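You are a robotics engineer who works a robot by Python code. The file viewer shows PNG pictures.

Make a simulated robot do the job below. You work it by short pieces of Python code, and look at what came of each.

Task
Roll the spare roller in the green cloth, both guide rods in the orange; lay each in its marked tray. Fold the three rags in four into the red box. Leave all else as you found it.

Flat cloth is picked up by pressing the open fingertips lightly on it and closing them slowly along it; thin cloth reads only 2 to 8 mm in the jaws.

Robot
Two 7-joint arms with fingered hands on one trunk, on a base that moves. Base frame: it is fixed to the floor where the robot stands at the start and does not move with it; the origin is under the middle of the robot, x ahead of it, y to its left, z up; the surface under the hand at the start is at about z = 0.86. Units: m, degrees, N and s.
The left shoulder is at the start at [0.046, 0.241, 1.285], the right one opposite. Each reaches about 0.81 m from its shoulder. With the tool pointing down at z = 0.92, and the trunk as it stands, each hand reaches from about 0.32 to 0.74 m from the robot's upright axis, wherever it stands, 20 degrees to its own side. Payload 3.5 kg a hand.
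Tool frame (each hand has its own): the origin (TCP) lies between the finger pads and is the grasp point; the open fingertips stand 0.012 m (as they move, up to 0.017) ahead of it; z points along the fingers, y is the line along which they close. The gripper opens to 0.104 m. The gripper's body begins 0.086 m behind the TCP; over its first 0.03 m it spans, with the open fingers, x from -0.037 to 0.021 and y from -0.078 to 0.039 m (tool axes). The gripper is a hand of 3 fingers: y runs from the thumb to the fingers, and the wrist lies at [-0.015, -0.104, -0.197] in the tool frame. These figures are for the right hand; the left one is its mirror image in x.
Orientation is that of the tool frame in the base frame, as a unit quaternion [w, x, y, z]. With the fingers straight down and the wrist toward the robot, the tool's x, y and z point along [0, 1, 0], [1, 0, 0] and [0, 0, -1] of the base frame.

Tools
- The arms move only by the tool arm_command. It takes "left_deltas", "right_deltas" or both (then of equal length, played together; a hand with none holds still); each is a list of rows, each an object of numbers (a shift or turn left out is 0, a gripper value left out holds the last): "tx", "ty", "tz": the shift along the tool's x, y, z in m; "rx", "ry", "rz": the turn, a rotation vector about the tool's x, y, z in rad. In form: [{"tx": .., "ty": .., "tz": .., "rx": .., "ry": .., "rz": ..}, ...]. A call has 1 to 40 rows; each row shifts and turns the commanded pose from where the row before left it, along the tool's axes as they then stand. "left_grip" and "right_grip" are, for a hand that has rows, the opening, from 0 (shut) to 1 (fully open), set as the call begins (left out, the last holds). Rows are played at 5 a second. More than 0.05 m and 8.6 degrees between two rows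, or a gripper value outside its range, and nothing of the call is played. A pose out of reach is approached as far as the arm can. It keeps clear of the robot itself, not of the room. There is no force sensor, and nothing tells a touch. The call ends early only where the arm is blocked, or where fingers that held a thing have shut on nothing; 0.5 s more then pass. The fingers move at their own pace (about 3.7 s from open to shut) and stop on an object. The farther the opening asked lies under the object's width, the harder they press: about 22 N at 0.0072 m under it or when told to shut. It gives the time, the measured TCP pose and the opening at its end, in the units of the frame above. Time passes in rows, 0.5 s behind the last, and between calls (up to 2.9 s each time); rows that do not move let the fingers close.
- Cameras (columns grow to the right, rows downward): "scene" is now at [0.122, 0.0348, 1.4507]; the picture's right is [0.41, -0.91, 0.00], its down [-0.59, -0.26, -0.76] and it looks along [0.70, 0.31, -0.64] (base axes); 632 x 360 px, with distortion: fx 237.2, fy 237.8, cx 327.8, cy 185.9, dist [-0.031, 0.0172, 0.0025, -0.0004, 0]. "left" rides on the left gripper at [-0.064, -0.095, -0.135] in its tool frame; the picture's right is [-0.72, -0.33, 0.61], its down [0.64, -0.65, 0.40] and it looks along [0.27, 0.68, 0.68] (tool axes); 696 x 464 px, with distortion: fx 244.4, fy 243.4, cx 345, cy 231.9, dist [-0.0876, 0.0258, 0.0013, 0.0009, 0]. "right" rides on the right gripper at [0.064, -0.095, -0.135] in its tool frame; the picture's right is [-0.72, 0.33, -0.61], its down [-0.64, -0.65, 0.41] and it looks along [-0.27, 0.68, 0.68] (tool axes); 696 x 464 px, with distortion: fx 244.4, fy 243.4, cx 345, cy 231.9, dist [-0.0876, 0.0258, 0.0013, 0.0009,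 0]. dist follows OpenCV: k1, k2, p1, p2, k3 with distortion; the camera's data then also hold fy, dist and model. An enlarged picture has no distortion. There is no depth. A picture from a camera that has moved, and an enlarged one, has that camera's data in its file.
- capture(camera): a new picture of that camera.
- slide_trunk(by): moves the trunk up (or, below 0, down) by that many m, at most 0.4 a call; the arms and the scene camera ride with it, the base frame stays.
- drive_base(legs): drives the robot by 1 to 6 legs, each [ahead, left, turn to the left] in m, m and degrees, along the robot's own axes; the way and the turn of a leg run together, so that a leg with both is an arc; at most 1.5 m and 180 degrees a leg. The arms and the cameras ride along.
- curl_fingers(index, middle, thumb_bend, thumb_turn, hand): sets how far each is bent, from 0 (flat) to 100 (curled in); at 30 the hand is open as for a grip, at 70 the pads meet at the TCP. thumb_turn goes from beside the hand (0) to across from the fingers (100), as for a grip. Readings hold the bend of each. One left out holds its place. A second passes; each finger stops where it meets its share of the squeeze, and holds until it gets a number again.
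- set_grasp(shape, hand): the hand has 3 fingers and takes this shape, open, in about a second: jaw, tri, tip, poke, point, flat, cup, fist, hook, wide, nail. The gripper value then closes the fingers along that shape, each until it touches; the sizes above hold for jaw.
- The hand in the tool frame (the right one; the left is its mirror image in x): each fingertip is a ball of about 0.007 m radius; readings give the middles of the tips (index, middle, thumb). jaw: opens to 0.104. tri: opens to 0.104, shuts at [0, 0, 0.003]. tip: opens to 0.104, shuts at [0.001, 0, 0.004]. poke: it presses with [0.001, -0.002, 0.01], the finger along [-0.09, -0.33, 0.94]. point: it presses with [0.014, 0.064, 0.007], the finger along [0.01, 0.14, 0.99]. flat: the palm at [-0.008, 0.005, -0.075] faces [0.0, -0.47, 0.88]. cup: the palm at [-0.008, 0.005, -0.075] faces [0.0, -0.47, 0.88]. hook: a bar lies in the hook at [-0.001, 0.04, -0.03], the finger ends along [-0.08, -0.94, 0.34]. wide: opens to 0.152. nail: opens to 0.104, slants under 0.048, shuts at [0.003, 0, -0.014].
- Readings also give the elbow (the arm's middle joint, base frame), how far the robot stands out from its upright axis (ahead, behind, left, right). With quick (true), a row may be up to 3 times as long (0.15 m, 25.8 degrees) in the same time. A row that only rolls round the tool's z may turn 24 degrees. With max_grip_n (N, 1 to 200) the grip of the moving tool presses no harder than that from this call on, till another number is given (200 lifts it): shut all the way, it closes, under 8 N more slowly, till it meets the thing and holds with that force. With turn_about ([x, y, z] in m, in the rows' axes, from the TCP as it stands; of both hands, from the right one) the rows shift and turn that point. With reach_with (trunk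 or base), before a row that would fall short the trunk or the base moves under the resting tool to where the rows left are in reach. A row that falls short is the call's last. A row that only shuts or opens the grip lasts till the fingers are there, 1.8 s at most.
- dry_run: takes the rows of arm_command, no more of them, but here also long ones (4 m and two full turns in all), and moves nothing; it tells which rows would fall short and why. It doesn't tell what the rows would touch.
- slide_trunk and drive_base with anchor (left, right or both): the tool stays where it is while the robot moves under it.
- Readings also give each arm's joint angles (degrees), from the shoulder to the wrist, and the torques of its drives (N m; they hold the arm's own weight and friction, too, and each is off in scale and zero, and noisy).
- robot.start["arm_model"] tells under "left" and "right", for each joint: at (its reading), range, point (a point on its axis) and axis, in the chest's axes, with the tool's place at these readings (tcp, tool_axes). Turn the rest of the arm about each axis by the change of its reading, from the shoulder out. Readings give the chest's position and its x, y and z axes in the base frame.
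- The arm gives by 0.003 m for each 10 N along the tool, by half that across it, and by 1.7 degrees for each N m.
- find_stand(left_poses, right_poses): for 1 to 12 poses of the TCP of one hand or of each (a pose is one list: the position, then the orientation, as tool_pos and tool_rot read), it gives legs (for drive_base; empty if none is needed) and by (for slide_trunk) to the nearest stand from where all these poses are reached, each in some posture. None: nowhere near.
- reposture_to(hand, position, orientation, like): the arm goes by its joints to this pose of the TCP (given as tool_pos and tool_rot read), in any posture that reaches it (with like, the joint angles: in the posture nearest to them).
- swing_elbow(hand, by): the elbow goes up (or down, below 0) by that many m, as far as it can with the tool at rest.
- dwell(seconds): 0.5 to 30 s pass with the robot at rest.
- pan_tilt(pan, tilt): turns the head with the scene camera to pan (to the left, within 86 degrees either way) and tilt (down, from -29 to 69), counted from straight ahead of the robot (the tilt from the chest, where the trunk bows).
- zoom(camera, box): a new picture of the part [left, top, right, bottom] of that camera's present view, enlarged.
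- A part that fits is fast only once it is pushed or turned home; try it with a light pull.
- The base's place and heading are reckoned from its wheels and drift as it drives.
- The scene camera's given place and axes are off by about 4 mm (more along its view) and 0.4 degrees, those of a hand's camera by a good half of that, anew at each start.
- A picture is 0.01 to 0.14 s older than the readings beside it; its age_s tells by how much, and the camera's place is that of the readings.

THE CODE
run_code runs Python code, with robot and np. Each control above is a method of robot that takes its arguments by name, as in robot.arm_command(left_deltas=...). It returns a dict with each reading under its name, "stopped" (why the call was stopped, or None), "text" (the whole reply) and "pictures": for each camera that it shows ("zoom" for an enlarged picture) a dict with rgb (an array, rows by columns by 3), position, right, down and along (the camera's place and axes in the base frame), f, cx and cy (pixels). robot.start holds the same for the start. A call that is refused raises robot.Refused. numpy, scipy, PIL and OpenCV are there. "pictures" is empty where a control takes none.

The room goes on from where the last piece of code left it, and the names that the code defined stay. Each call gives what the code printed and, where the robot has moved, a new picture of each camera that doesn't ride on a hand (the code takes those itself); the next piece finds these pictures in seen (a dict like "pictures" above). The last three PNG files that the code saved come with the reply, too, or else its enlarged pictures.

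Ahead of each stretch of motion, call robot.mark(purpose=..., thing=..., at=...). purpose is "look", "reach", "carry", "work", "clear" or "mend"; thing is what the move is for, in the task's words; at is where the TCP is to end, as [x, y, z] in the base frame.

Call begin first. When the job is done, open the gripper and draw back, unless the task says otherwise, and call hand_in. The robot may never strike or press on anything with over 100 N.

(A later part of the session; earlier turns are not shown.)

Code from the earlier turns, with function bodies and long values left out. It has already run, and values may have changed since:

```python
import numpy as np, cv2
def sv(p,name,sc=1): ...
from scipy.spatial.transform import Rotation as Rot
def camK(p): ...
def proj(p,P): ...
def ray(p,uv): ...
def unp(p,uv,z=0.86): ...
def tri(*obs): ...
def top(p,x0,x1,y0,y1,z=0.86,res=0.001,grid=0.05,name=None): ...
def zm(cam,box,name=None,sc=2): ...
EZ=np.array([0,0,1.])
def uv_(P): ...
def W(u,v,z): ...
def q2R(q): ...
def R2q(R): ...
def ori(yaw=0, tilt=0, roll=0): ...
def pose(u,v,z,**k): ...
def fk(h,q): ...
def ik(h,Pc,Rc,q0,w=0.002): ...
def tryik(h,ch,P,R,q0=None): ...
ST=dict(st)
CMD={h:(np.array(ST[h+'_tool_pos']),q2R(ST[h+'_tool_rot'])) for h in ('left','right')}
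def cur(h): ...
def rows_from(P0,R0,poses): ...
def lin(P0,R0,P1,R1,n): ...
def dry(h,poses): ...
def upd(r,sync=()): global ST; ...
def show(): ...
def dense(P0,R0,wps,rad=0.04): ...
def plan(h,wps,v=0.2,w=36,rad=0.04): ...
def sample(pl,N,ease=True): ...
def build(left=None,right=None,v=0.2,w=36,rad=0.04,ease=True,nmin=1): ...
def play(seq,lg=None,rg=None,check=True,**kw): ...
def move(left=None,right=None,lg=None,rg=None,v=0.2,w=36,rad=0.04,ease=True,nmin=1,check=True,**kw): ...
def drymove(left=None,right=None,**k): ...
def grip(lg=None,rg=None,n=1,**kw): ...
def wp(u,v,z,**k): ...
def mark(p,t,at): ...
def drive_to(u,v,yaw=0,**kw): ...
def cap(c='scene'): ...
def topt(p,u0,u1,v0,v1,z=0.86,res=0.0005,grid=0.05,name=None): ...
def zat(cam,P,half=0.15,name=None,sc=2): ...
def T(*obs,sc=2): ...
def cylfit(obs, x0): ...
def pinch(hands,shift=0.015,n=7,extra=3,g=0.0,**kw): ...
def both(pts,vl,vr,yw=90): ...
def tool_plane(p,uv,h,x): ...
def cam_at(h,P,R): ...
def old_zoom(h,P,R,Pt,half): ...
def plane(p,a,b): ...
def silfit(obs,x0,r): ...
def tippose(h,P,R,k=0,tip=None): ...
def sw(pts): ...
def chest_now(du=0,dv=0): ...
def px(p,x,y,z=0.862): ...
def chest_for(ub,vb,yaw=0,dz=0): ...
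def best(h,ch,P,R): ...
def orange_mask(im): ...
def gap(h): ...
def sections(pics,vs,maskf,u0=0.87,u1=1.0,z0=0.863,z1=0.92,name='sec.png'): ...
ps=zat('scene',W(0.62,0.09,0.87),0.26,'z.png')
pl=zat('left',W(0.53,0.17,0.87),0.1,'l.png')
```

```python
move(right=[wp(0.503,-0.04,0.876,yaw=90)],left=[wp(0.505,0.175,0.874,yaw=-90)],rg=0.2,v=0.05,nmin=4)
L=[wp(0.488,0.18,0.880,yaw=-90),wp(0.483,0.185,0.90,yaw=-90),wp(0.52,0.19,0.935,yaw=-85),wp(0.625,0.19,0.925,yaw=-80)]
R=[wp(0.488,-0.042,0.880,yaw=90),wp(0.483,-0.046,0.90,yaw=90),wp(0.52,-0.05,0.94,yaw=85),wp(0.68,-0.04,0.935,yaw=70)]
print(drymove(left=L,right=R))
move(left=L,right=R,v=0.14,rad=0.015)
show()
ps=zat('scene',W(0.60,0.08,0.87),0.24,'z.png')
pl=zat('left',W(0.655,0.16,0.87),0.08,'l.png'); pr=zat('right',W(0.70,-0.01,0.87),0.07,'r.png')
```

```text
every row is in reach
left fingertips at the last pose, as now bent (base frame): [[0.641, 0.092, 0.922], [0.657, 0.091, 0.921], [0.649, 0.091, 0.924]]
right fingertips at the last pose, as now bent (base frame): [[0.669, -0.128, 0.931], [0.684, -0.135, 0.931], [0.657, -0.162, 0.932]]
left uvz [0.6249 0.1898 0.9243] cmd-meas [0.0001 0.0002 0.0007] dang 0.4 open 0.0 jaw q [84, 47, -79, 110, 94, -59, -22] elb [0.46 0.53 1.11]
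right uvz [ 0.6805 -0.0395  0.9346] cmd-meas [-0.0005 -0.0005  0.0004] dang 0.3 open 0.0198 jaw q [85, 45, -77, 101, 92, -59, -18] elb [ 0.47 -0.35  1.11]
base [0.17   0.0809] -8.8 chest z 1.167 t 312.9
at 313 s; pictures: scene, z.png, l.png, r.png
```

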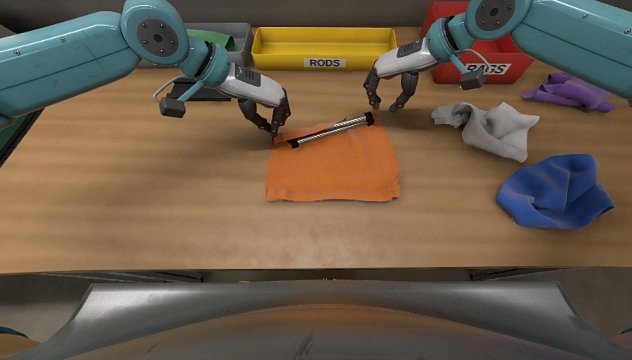

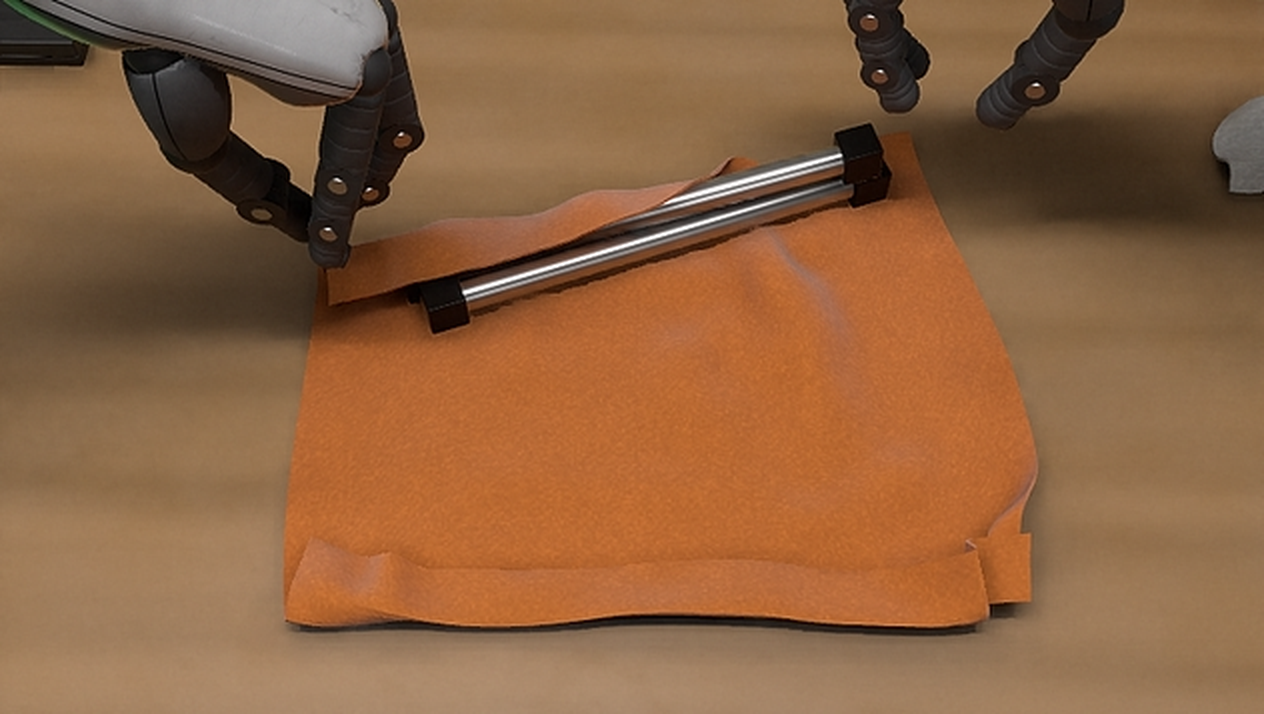

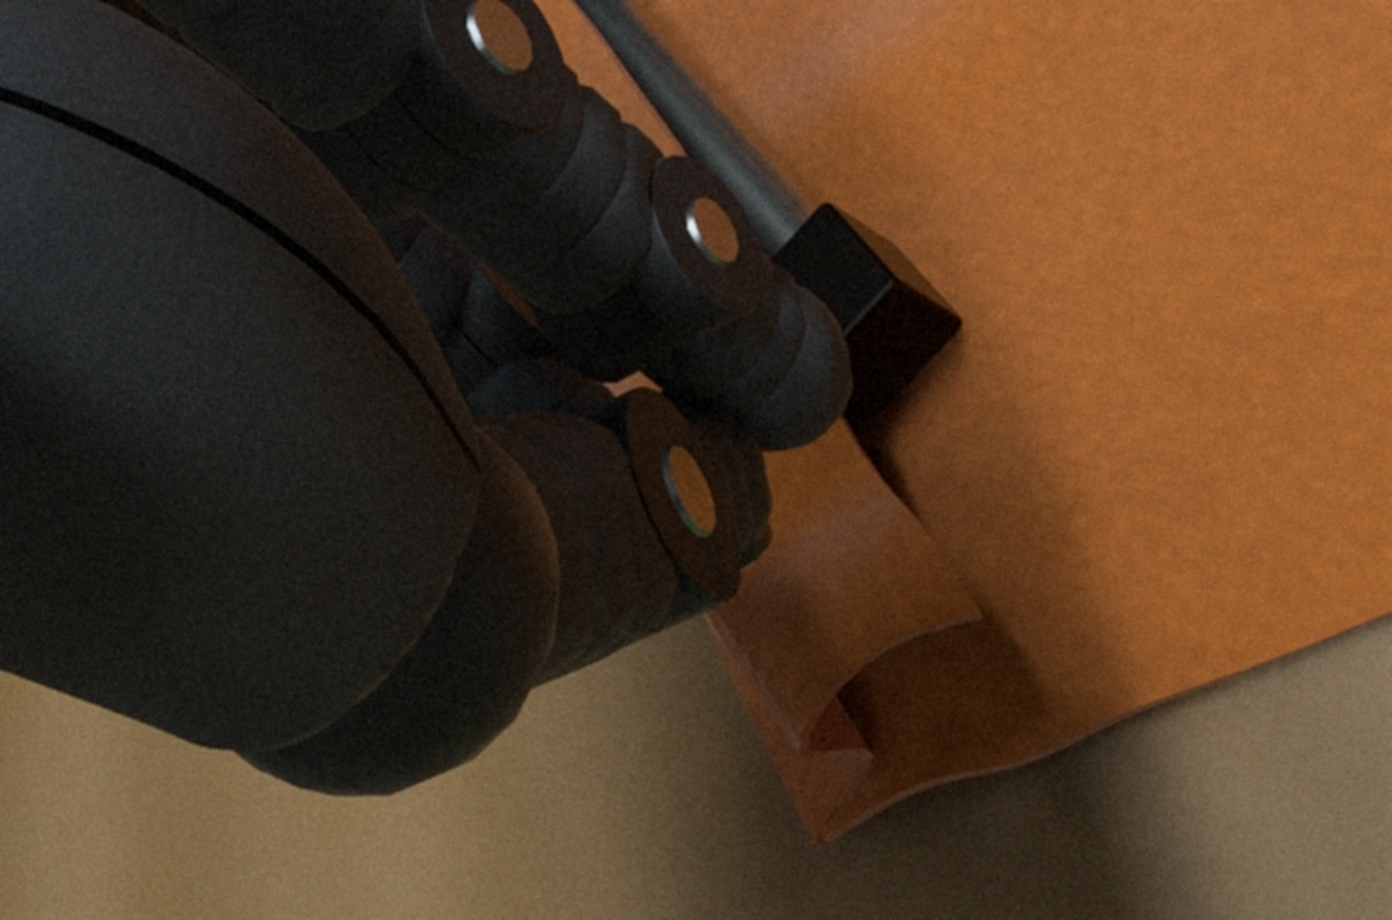

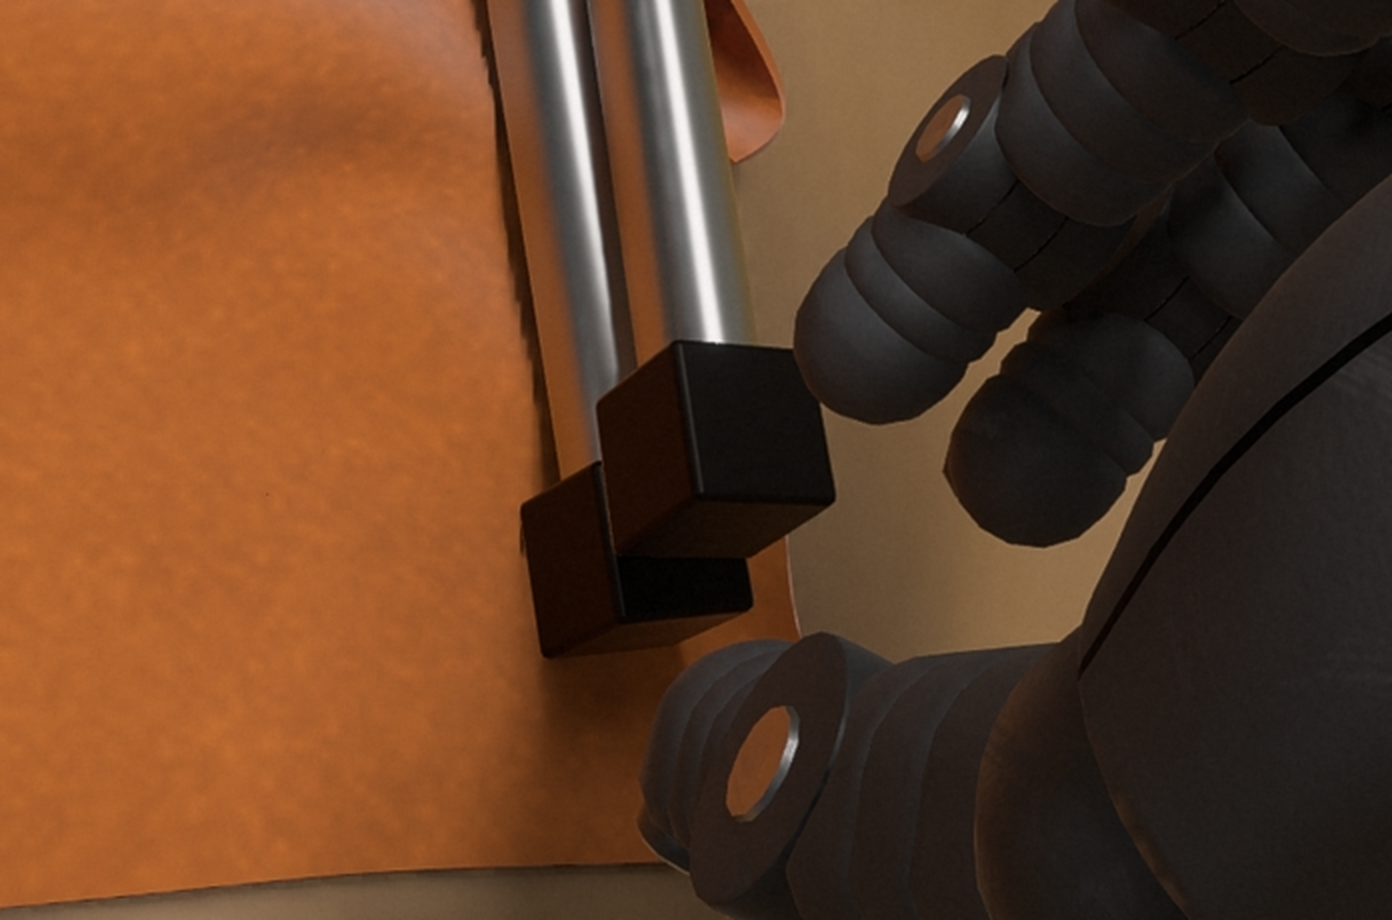

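```python
ps=zat('scene',W(0.69,-0.01,0.875),0.06,'z.png'); ps2=zat('scene',W(0.645,0.16,0.875),0.06,'z2.png')
for q,z in [((697,495),0.8915),((833,502),0.8915),((675,342),0.8915),((620,620),0.8765),((750,607),0.8765),((545,657),0.8615),((522,510),0.8615)]: print(q,px(pr,*q,z=z))
for q,z in [((893,280),0.8765),((828,203),0.8765),((961,322),0.8615),((980,618),0.872),((820,843),0.862)]: print(q,px(pl,*q,z=z))
```

```text
(697, 495) [ 0.6867 -0.0246  0.8915]
(833, 502) [ 0.7015 -0.0208  0.8915]
(675, 342) [ 0.6822 -0.0106  0.8915]
(620, 620) [ 0.6885 -0.0322  0.8765]
(750, 607) [ 0.7026 -0.0272  0.8765]
(545, 657) [ 0.6887 -0.0322  0.8615]
(522, 510) [ 0.6836 -0.0183  0.8615]
(893, 280) [0.6214 0.1564 0.8765]
(828, 203) [0.626  0.143  0.8765]
(961, 322) [0.6212 0.1565 0.8615]
(980, 618) [0.6262 0.1937 0.872 ]
(820, 843) [0.6565 0.2041 0.862 ]
at 313 s; pictures: z.png, z2.png
```

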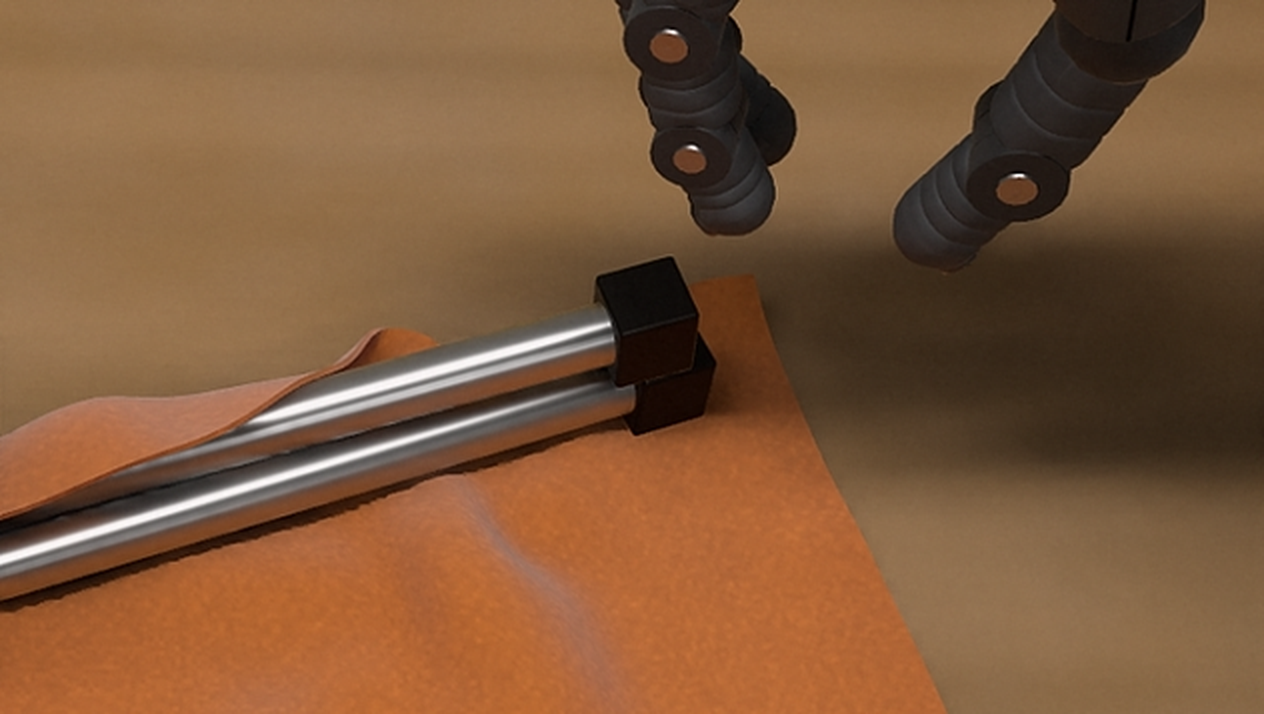

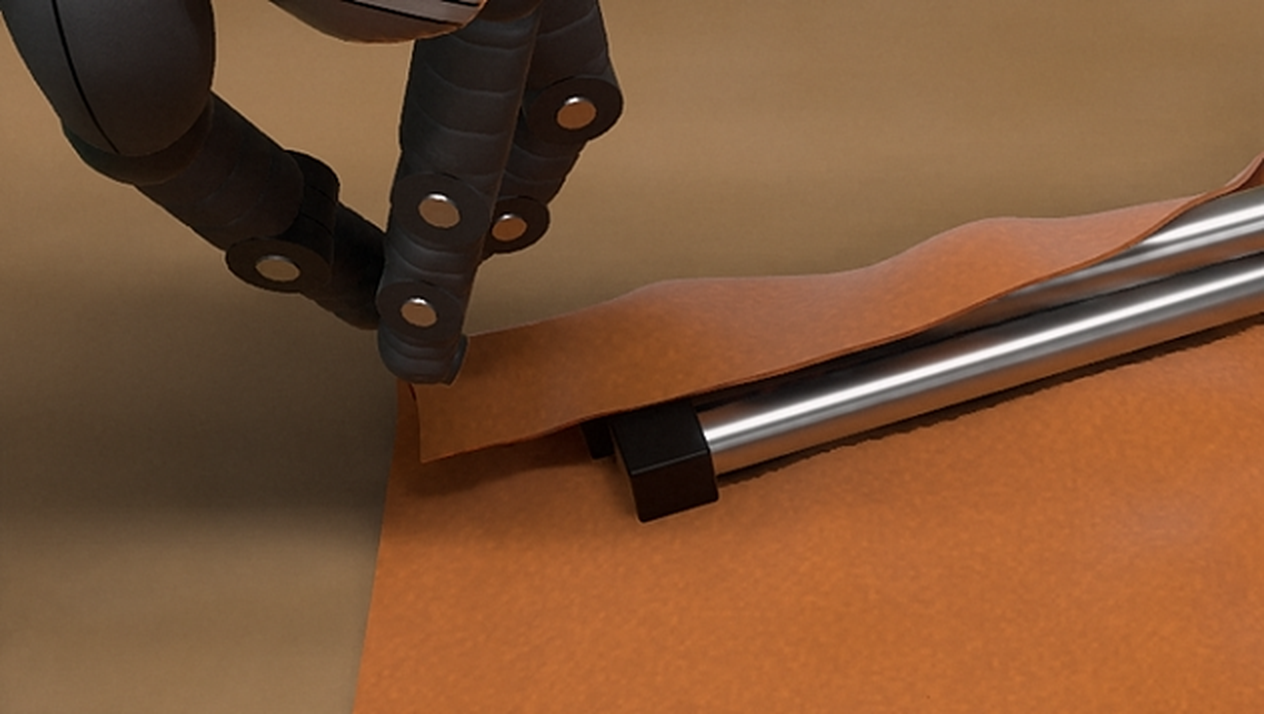

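```python
mark('mend','guide rods',W(0.6912,-0.015,0.8895))
upd(robot.set_grasp(shape='tip',hand='right'))
L=[wp(0.607,0.186,0.90,yaw=-75),wp(0.607,0.186,0.8745,yaw=-75),wp(0.66,0.197,0.8745,yaw=-75),wp(0.705,0.205,0.876,yaw=-75),wp(0.72,0.208,0.90,yaw=-70),wp(0.70,0.20,0.925,yaw=-60)]
R=[wp(0.6912,-0.015,0.92,yaw=20)]
print(drymove(left=L,right=R))
move(left=L,right=R,rg=0.032/0.104,v=0.08,rad=0.012)
show()
ps=zat('scene',W(0.66,0.08,0.87),0.2,'z.png')
pl=zat('left',W(0.67,0.16,0.87),0.10,'l.png'); pr=zat('right',W(0.69,-0.015,0.885),0.07,'r.png')
```

```text
every row is in reach
left fingertips at the last pose, as now bent (base frame): [[0.717, 0.084, 0.92], [0.734, 0.089, 0.92], [0.724, 0.094, 0.924]]
right fingertips at the last pose, as now bent (base frame): [[0.738, -0.111, 0.917], [0.677, -0.133, 0.964], [0.623, -0.134, 0.917]]
left uvz [0.7009 0.1999 0.9242] cmd-meas [-0.0009  0.0001  0.0008] dang 0.1 open 0.0 jaw q [87, 44, -81, 100, 85, -55, -6] elb [0.48 0.51 1.12]
right uvz [ 0.6912 -0.0151  0.9193] cmd-meas [0.     0.0001 0.0007] dang 0.2 open 0.035 tip q [84, 38, -81, 114, 48, -73, 57] elb [ 0.49 -0.32  1.1 ]
base [0.17   0.0809] -8.8 chest z 1.1673 t 317.4
at 317 s; pictures: scene, z.png, l.png, r.png
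```

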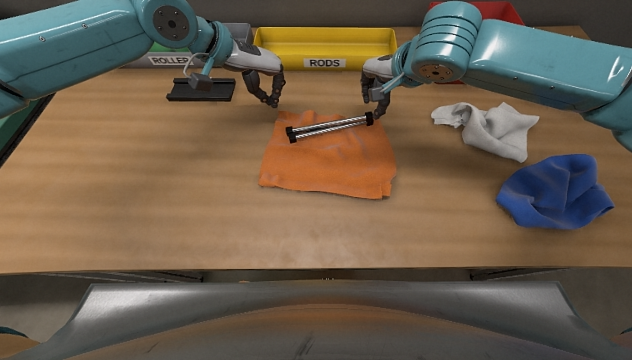

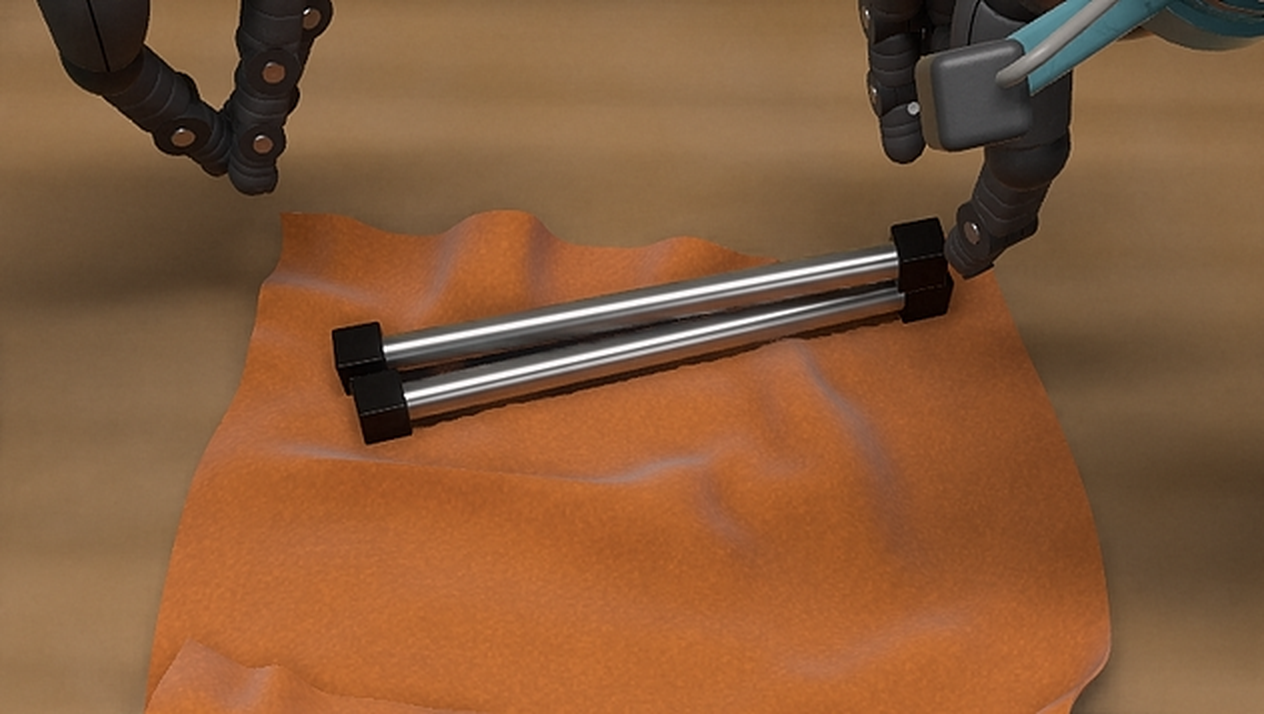

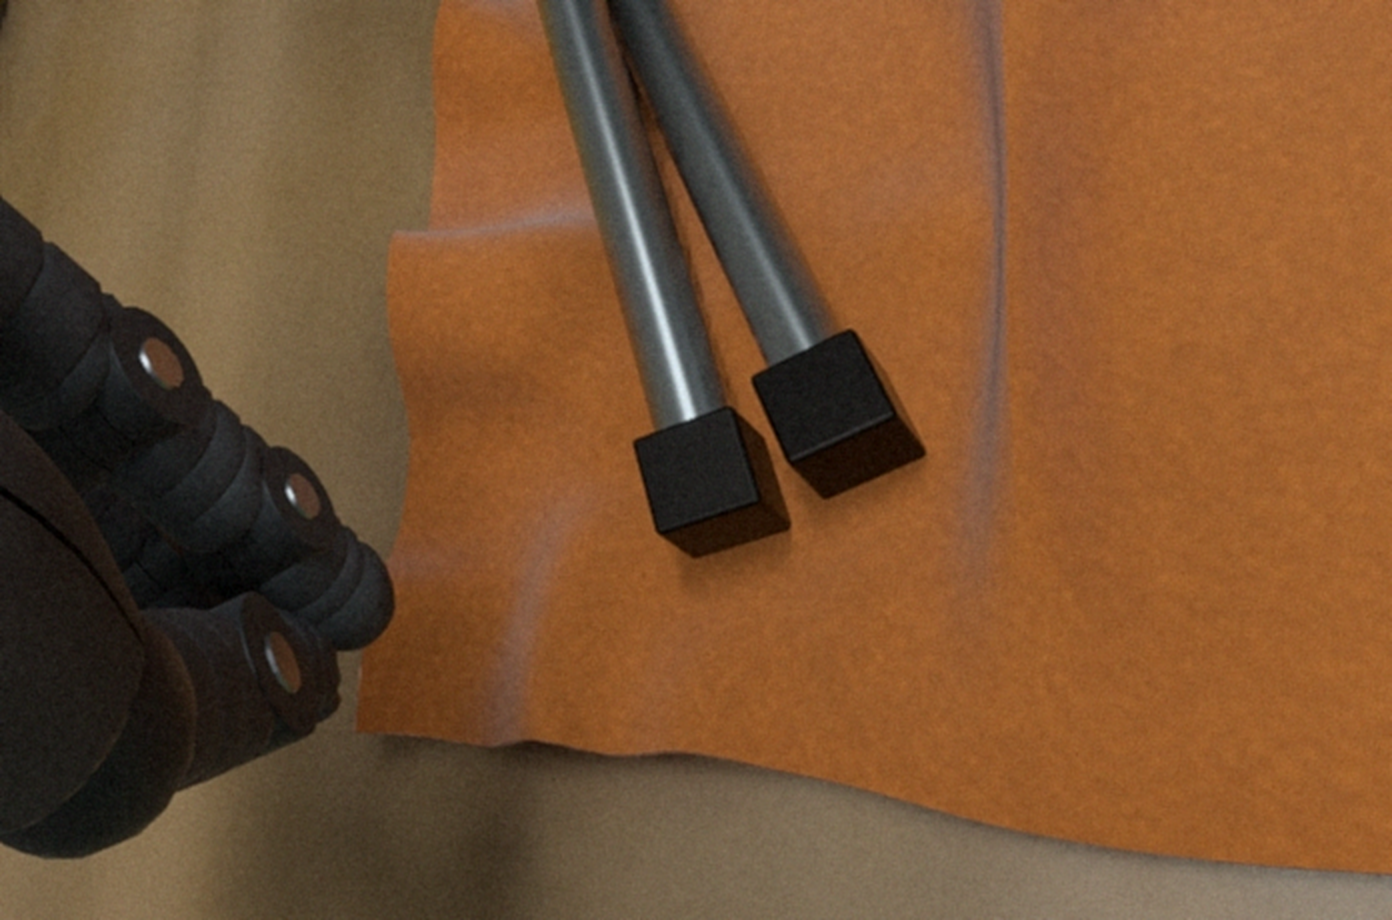

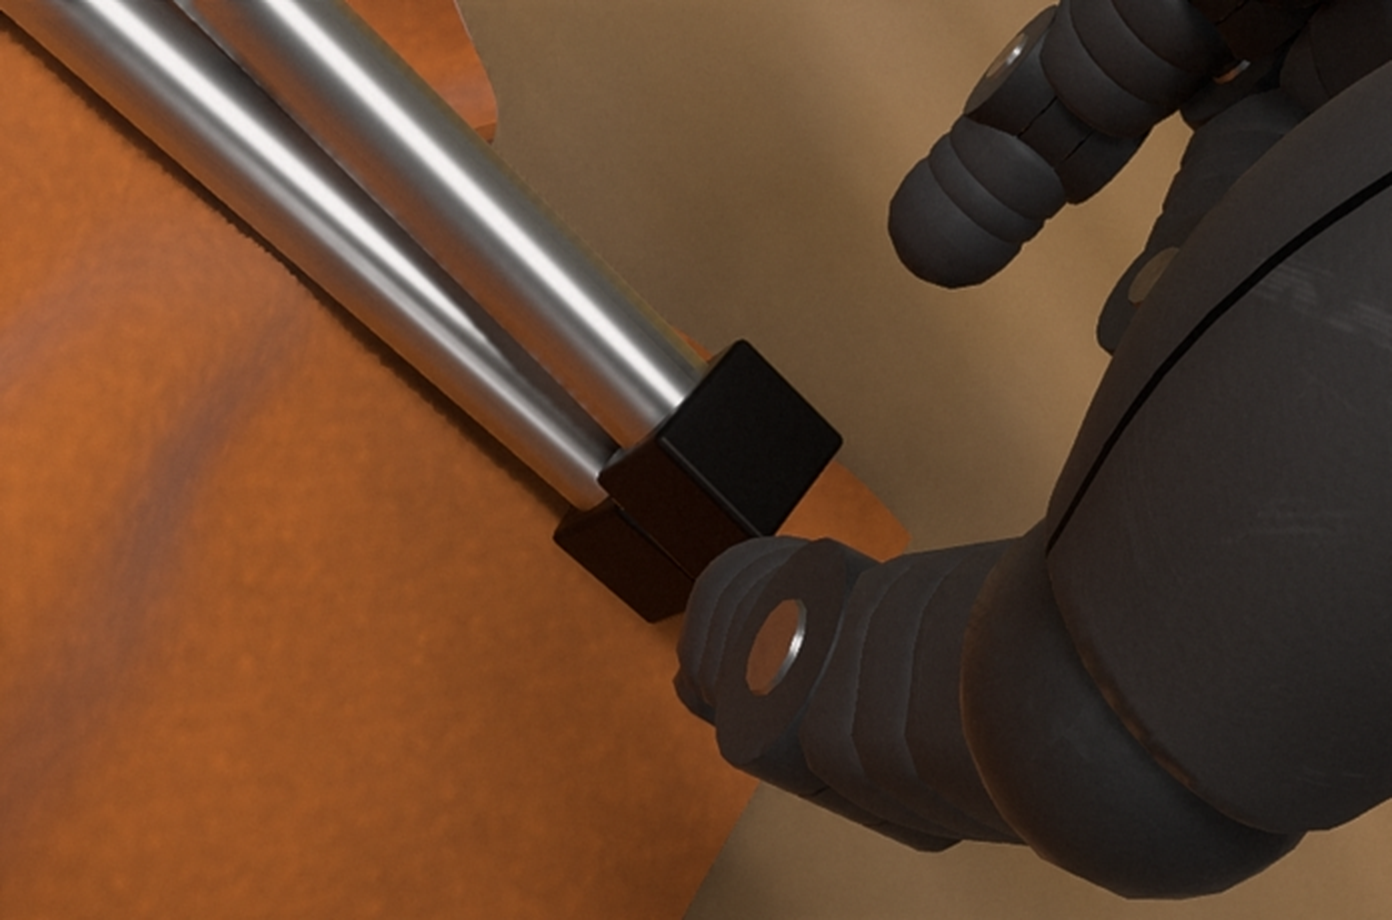

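```python
up=[px(pr,*q,z=0.8915)[:2] for q in [(657,437),(742,339),(844,440),(765,538)]]; print(np.round(up,4),np.mean(up,0))
print('lower near bottom',px(pr,554,538,z=0.8615),px(pr,650,623,z=0.8615))
far=[px(pl,*q,z=0.8775)[:2] for q in [(635,440),(730,407),(760,502),(658,532)]]; print(np.round(far,4),np.mean(far,0))
near=[px(pl,*q,z=0.8765)[:2] for q in [(753,377),(850,330),(897,415),(790,462)]]; print(np.round(near,4),np.mean(near,0))
p=zat('scene',W(0.61,0.08,0.87),0.25)
topt(p,0.46,0.78,-0.12,0.28,0.862,0.0004,name='top.png')
```

```text
[[ 0.6814 -0.0091]
 [ 0.6965 -0.0069]
 [ 0.7    -0.0223]
 [ 0.6851 -0.0242]] [ 0.69075  -0.015625]
lower near bottom [ 0.682  -0.0143  0.8615] [ 0.6857 -0.0288  0.8615]
[[0.6729 0.1588]
 [0.6582 0.1568]
 [0.6552 0.1723]
 [0.6702 0.1742]] [0.664125 0.165525]
[[0.6548 0.1523]
 [0.6406 0.1484]
 [0.6362 0.1629]
 [0.6509 0.1667]] [0.645625 0.157575]
at 317 s; pictures: top.png
```

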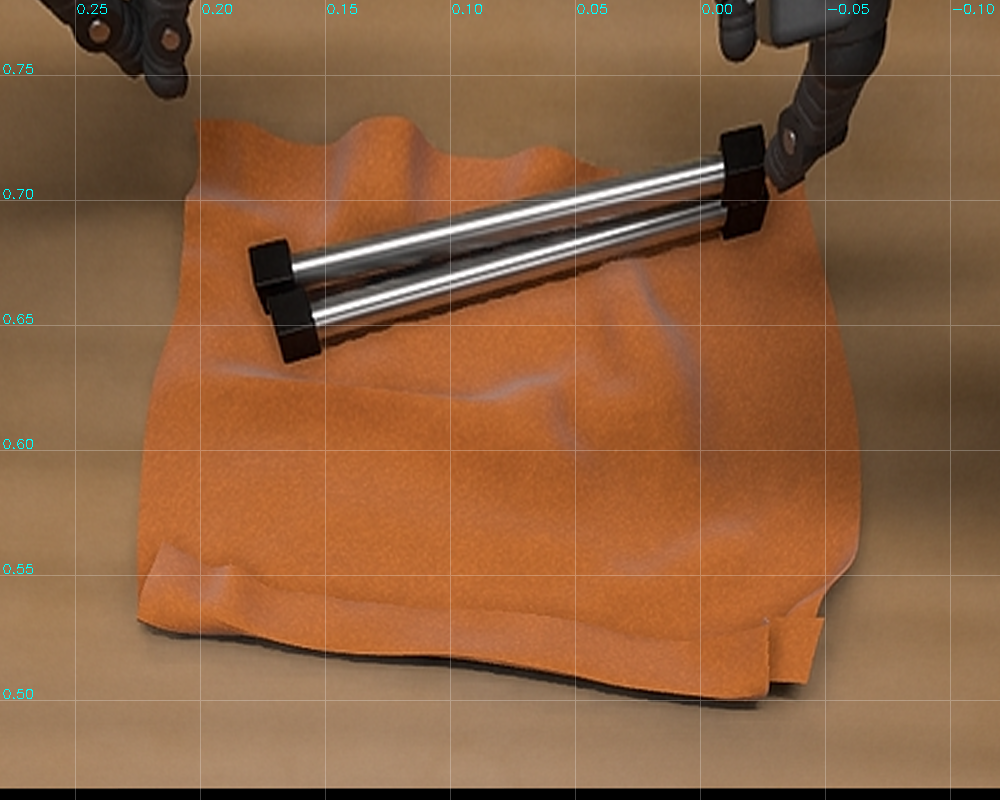

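```python
move(right=[wp(0.6908,-0.0156,0.8895,yaw=10)],v=0.06)
grip(rg=0,n=1,max_grip_n=6)
print(ST['right_fingertips'],gap('right'))
move(right=[wp(0.700,-0.016,0.8905,yaw=12),wp(0.7095,-0.0162,0.8895,yaw=13)],v=0.05,rad=0.005)
grip(rg=0.03/0.104,n=1)
upd(robot.set_grasp(shape='tip',hand='left'))
move(left=[wp(0.655,0.1615,0.91,yaw=13)],right=[wp(0.705,-0.017,0.90,yaw=14),wp(0.698,-0.018,0.908,yaw=14)],lg=0.052/0.104,rg=0.052/0.104,w=40,nmin=10)
show()
pl=zat('left',W(0.655,0.16,0.87),0.07,'l.png'); pr=zat('right',W(0.70,-0.018,0.87),0.07,'r.png')
```

```text
[[0.001, 0.0125, 0.0045], [-0.009, -0.0027, -0.0513], [-0.0001, -0.0135, 0.0027]] 0.0005999999999999339
left uvz [0.655  0.1611 0.9091] cmd-meas [0.     0.0004 0.0009] dang 0.3 open 0.0493 tip q [82, 26, -83, 117, 39, -102, 96] elb [0.52 0.43 1.08]
right uvz [ 0.6986 -0.0176  0.9079] cmd-meas [-0.0006 -0.0004  0.0001] dang 0.2 open 0.0506 tip q [83, 37, -82, 112, 45, -75, 64] elb [ 0.5  -0.32  1.1 ]
base [0.17   0.0809] -8.8 chest z 1.1663 t 327.3
at 327 s; pictures: scene, l.png, r.png
```

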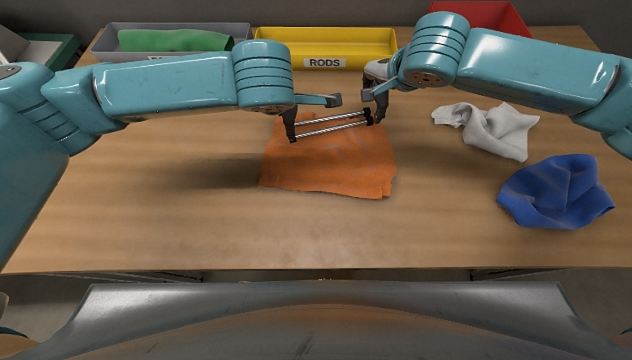

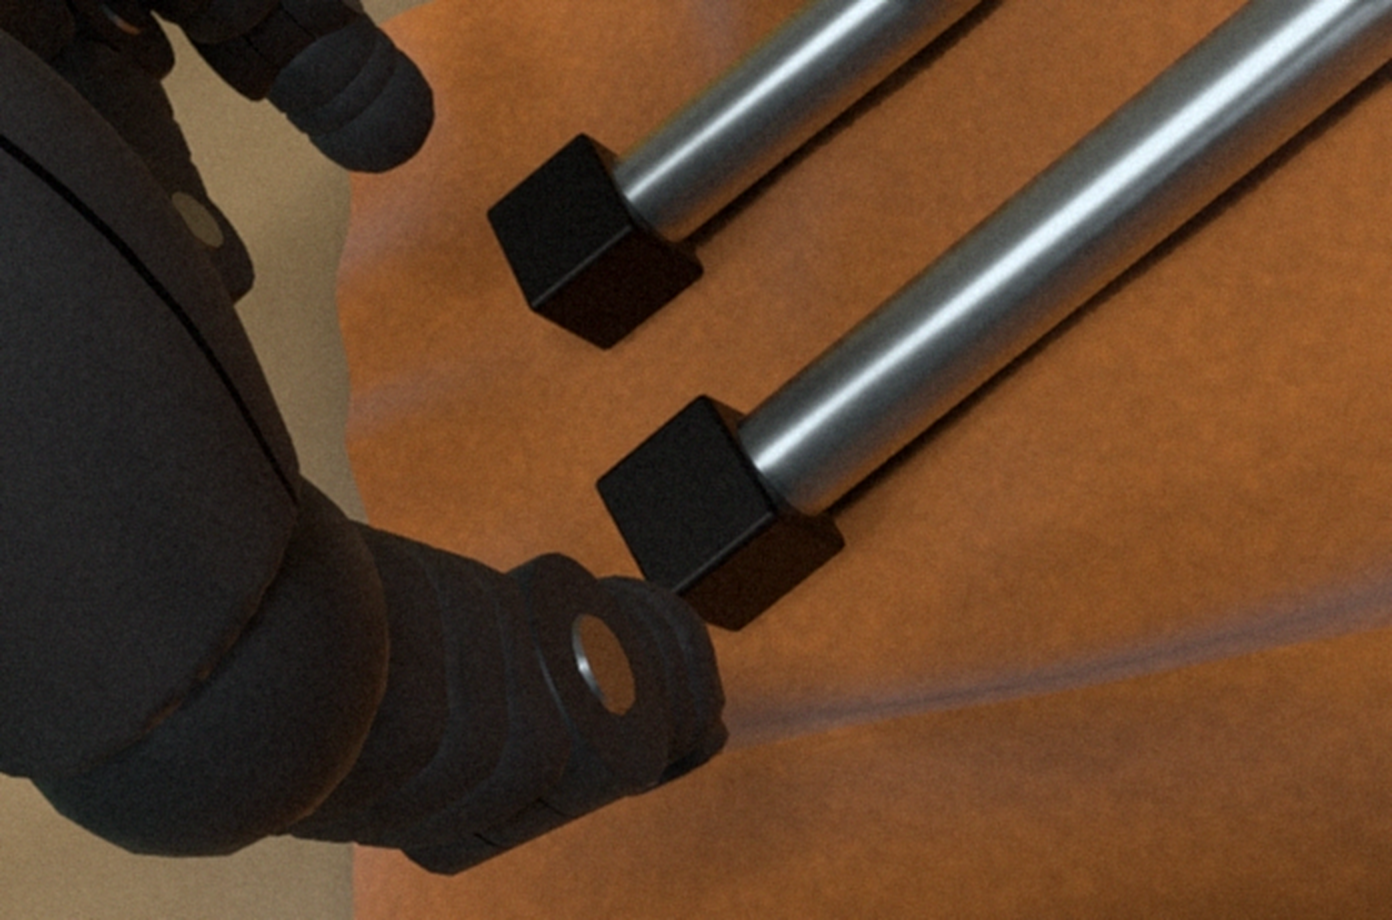

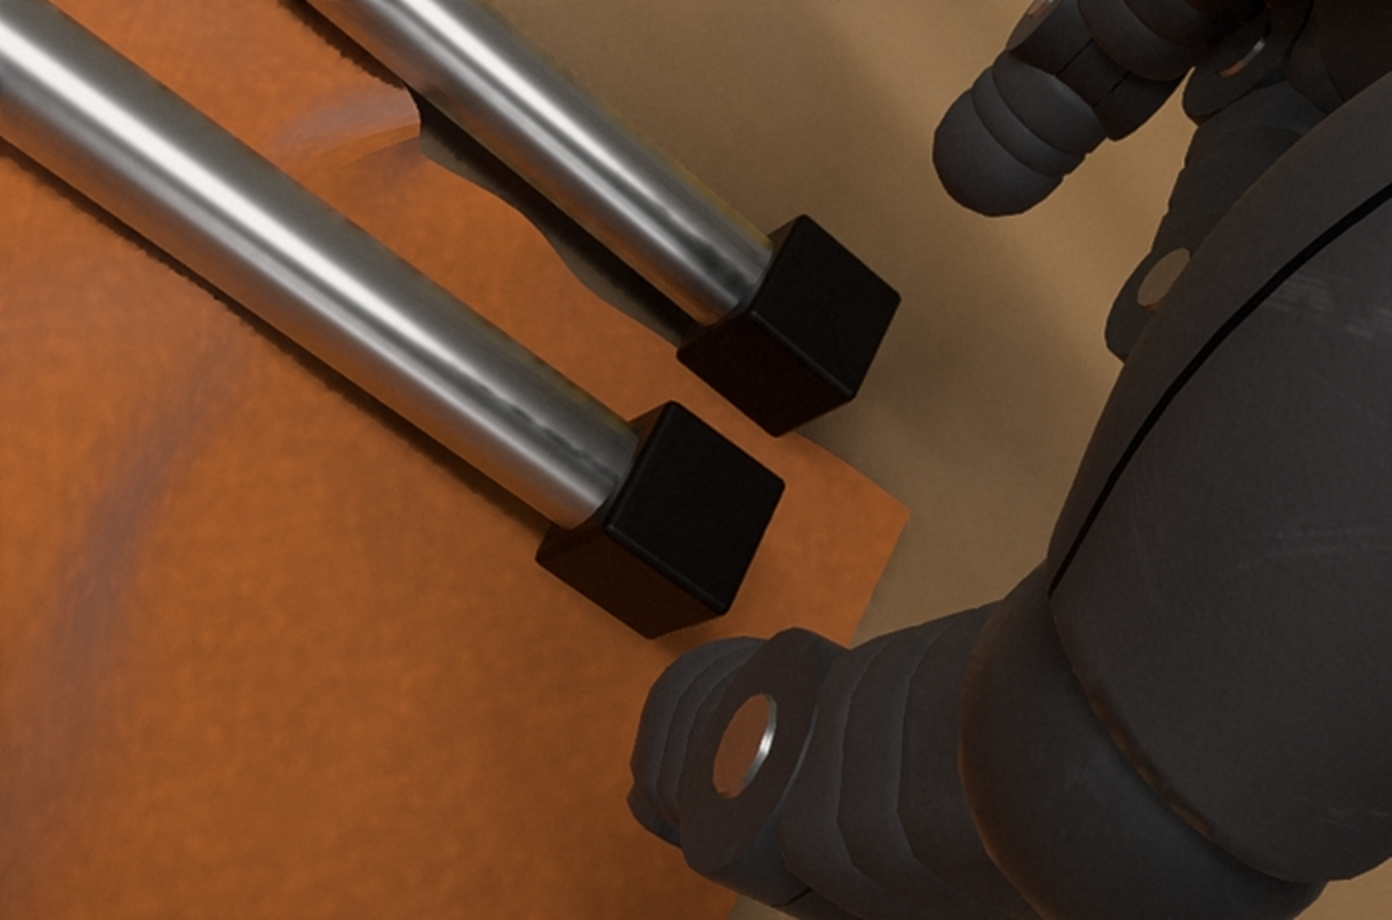

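```python
def ctr(p,qs,z): return np.mean([px(p,*q,z=z)[:2] for q in qs],0)
LF=ctr(pl,[(487,213),(582,134),(633,225),(535,310)],0.8765); LN=ctr(pl,[(597,485),(703,396),(780,513),(672,597)],0.8765)
RF=ctr(pr,[(748,312),(805,215),(901,298),(850,398)],0.8755); RN=ctr(pr,[(607,527),(672,402),(785,484),(725,613)],0.8765)
print(LF,LN,RF,RN, np.linalg.norm(LF-RF),np.linalg.norm(LN-RN))
a_=(LF+LN-RF-RN); a_/=np.linalg.norm(a_); n_=np.array([a_[1],-a_[0]]); print(a_,np.degrees(np.arctan2(n_[1],n_[0])),'stagger',(LF-LN)@a_,(RF-RN)@a_,'gap',(LF-LN)@n_,(RF-RN)@n_)
```

```text
[0.683575 0.164825] [0.647525 0.158175] [ 0.71955 -0.0152 ] [ 0.690525 -0.019175] 0.1835843164597673 0.18248841744066938
[-0.21578035  0.97644193] 12.461312545462883 stagger -0.0012855426655809764 -0.0023816678919854287 gap 0.03663567086945417 0.029198953886265814
at 327 s; pictures: none, as the robot has not moved
```

```python
Lc=(LF+LN)/2; Rc=(RF+RN)/2
move(left=[wp(*Lc,0.895,yaw=12.5),wp(*Lc,0.8738,yaw=12.5)],right=[wp(*Rc,0.895,yaw=12.5),wp(*Rc,0.8738,yaw=12.5)],lg=0.068/0.104,rg=0.06/0.104,v=0.06,rad=0.008)
print(gap('left'),gap('right'))
grip(lg=0,rg=0,n=1,max_grip_n=10)
show(); print(ST['left_fingertips'],ST['right_fingertips'])
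pl=zat('left',CMD['left'][0],0.07,'l.png'); pr=zat('right',CMD['right'][0],0.07,'r.png')
```

```text
0.000500000000000056 0.0007000000000000339
left uvz [0.666  0.161  0.8731] cmd-meas [-0.0004  0.0005  0.0007] dang 0.3 open 0.0216 tip q [80, 26, -87, 113, 35, -97, 96] elb [0.51 0.43 1.07]
right uvz [ 0.705  -0.0171  0.8729] cmd-meas [ 0.     -0.0001  0.0009] dang 0.3 open 0.0314 tip q [79, 36, -83, 109, 40, -72, 65] elb [ 0.49 -0.31  1.08]
base [0.17   0.0809] -8.8 chest z 1.1668 t 334.0
[[-0.0001, 0.0147, 0.0047], [0.0087, -0.0014, -0.0595], [0.0001, -0.0268, 0.0034]] [[0.0012, 0.0199, 0.0029], [-0.0096, -0.0013, -0.0588], [0.0002, -0.0218, 0.0017]]
at 336 s; pictures: scene, l.png, r.png
```

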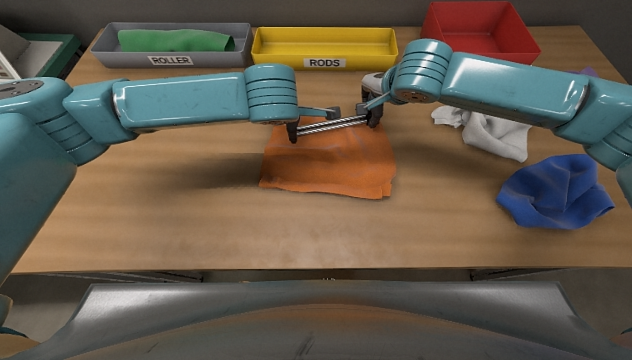

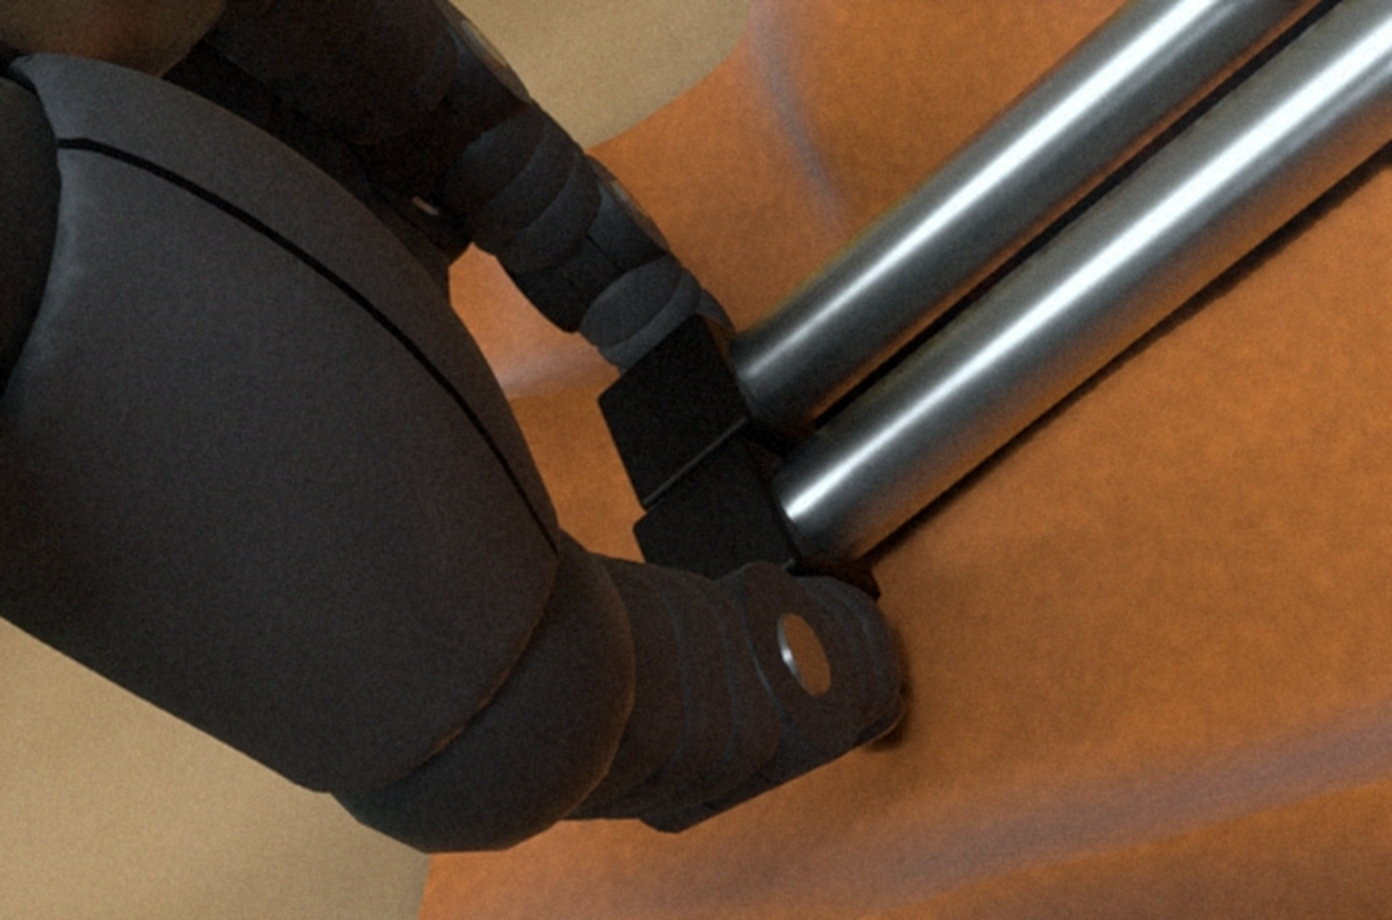

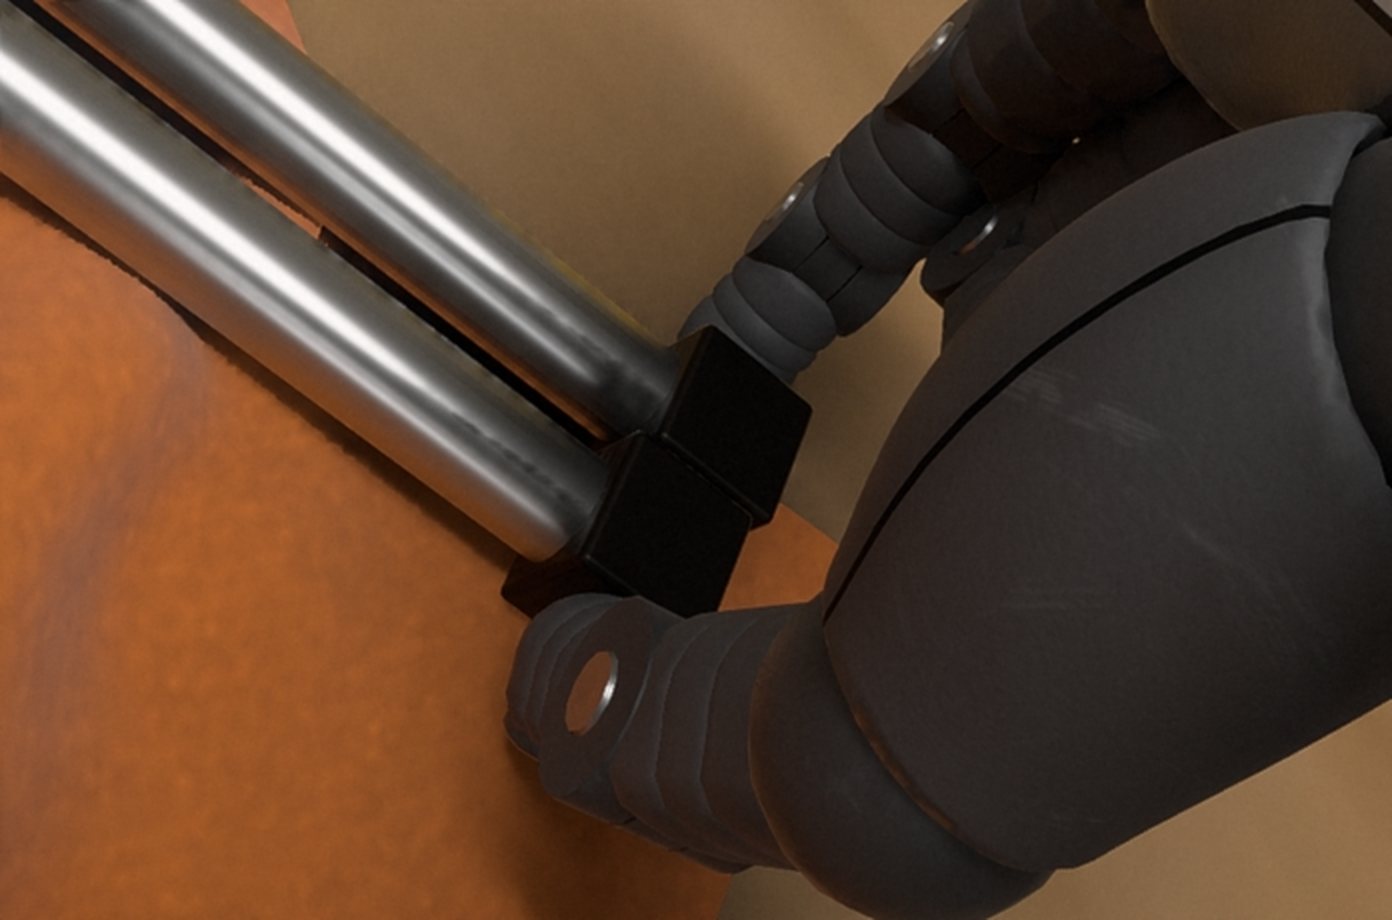

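```python
def rigid(c0,steps):
    out={'left':[],'right':[]}
    for (c,dy) in steps:
        Rz=Rot.from_euler('z',dy,degrees=True)
        for h in out:
            P,R=CMD[h]; out[h].append((c+Rz.apply(P-c0),Rz*R))
    return out
mid=(Lc-0.006*n_+Rc-0.001*n_)/2
c0=W(*mid,0.8738)
kw=rigid(c0,[(W(*mid,0.892),0),(W(0.641,0.080,0.892),-19),(W(0.641,0.080,0.8748),-19)])
print(drymove(**kw))
move(**kw,v=0.07,rad=0.012)
show(); print(ST['left_fingertips'],ST['right_fingertips'])
grip(lg=0.042/0.104,rg=0.042/0.104,n=1,max_grip_n=200)
move(**{h:[(CMD[h][0]+EZ*0.035,CMD[h][1])] for h in ('left','right')},v=0.12)
pl=zat('left',W(0.648,0.172,0.87),0.09,'l.png'); pr=zat('right',W(0.632,-0.012,0.87),0.09,'r.png')
p=zat('scene',W(0.61,0.08,0.87),0.25)
topt(p,0.46,0.78,-0.12,0.28,0.862,0.0004,name='top.png')
```

```text
every row is in reach
left fingertips at the last pose, as now bent (base frame): [[0.688, 0.062, 0.869], [0.674, 0.075, 0.933], [0.649, 0.073, 0.871]]
right fingertips at the last pose, as now bent (base frame): [[0.644, -0.116, 0.87], [0.62, -0.119, 0.933], [0.603, -0.105, 0.872]]
left uvz [0.6558 0.1701 0.8739] cmd-meas [-0.0009  0.0004  0.0009] dang 0.2 open 0.021 tip q [81, 35, -88, 119, 36, -82, 80] elb [0.5  0.47 1.08]
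right uvz [ 0.6346 -0.0112  0.8733] cmd-meas [-0.0005 -0.0001  0.0015] dang 0.3 open 0.0293 tip q [76, 32, -85, 123, 32, -97, 92] elb [ 0.5  -0.29  1.06]
base [0.17   0.0809] -8.8 chest z 1.166 t 340.0
[[-0.0004, 0.0146, 0.0049], [0.0087, -0.0014, -0.0595], [0.0001, -0.0268, 0.0034]] [[-0.0004, 0.0192, 0.0032], [-0.0096, -0.0013, -0.0588], [0.0002, -0.0218, 0.0017]]
at 342 s; pictures: scene, l.png, r.png, top.png
```

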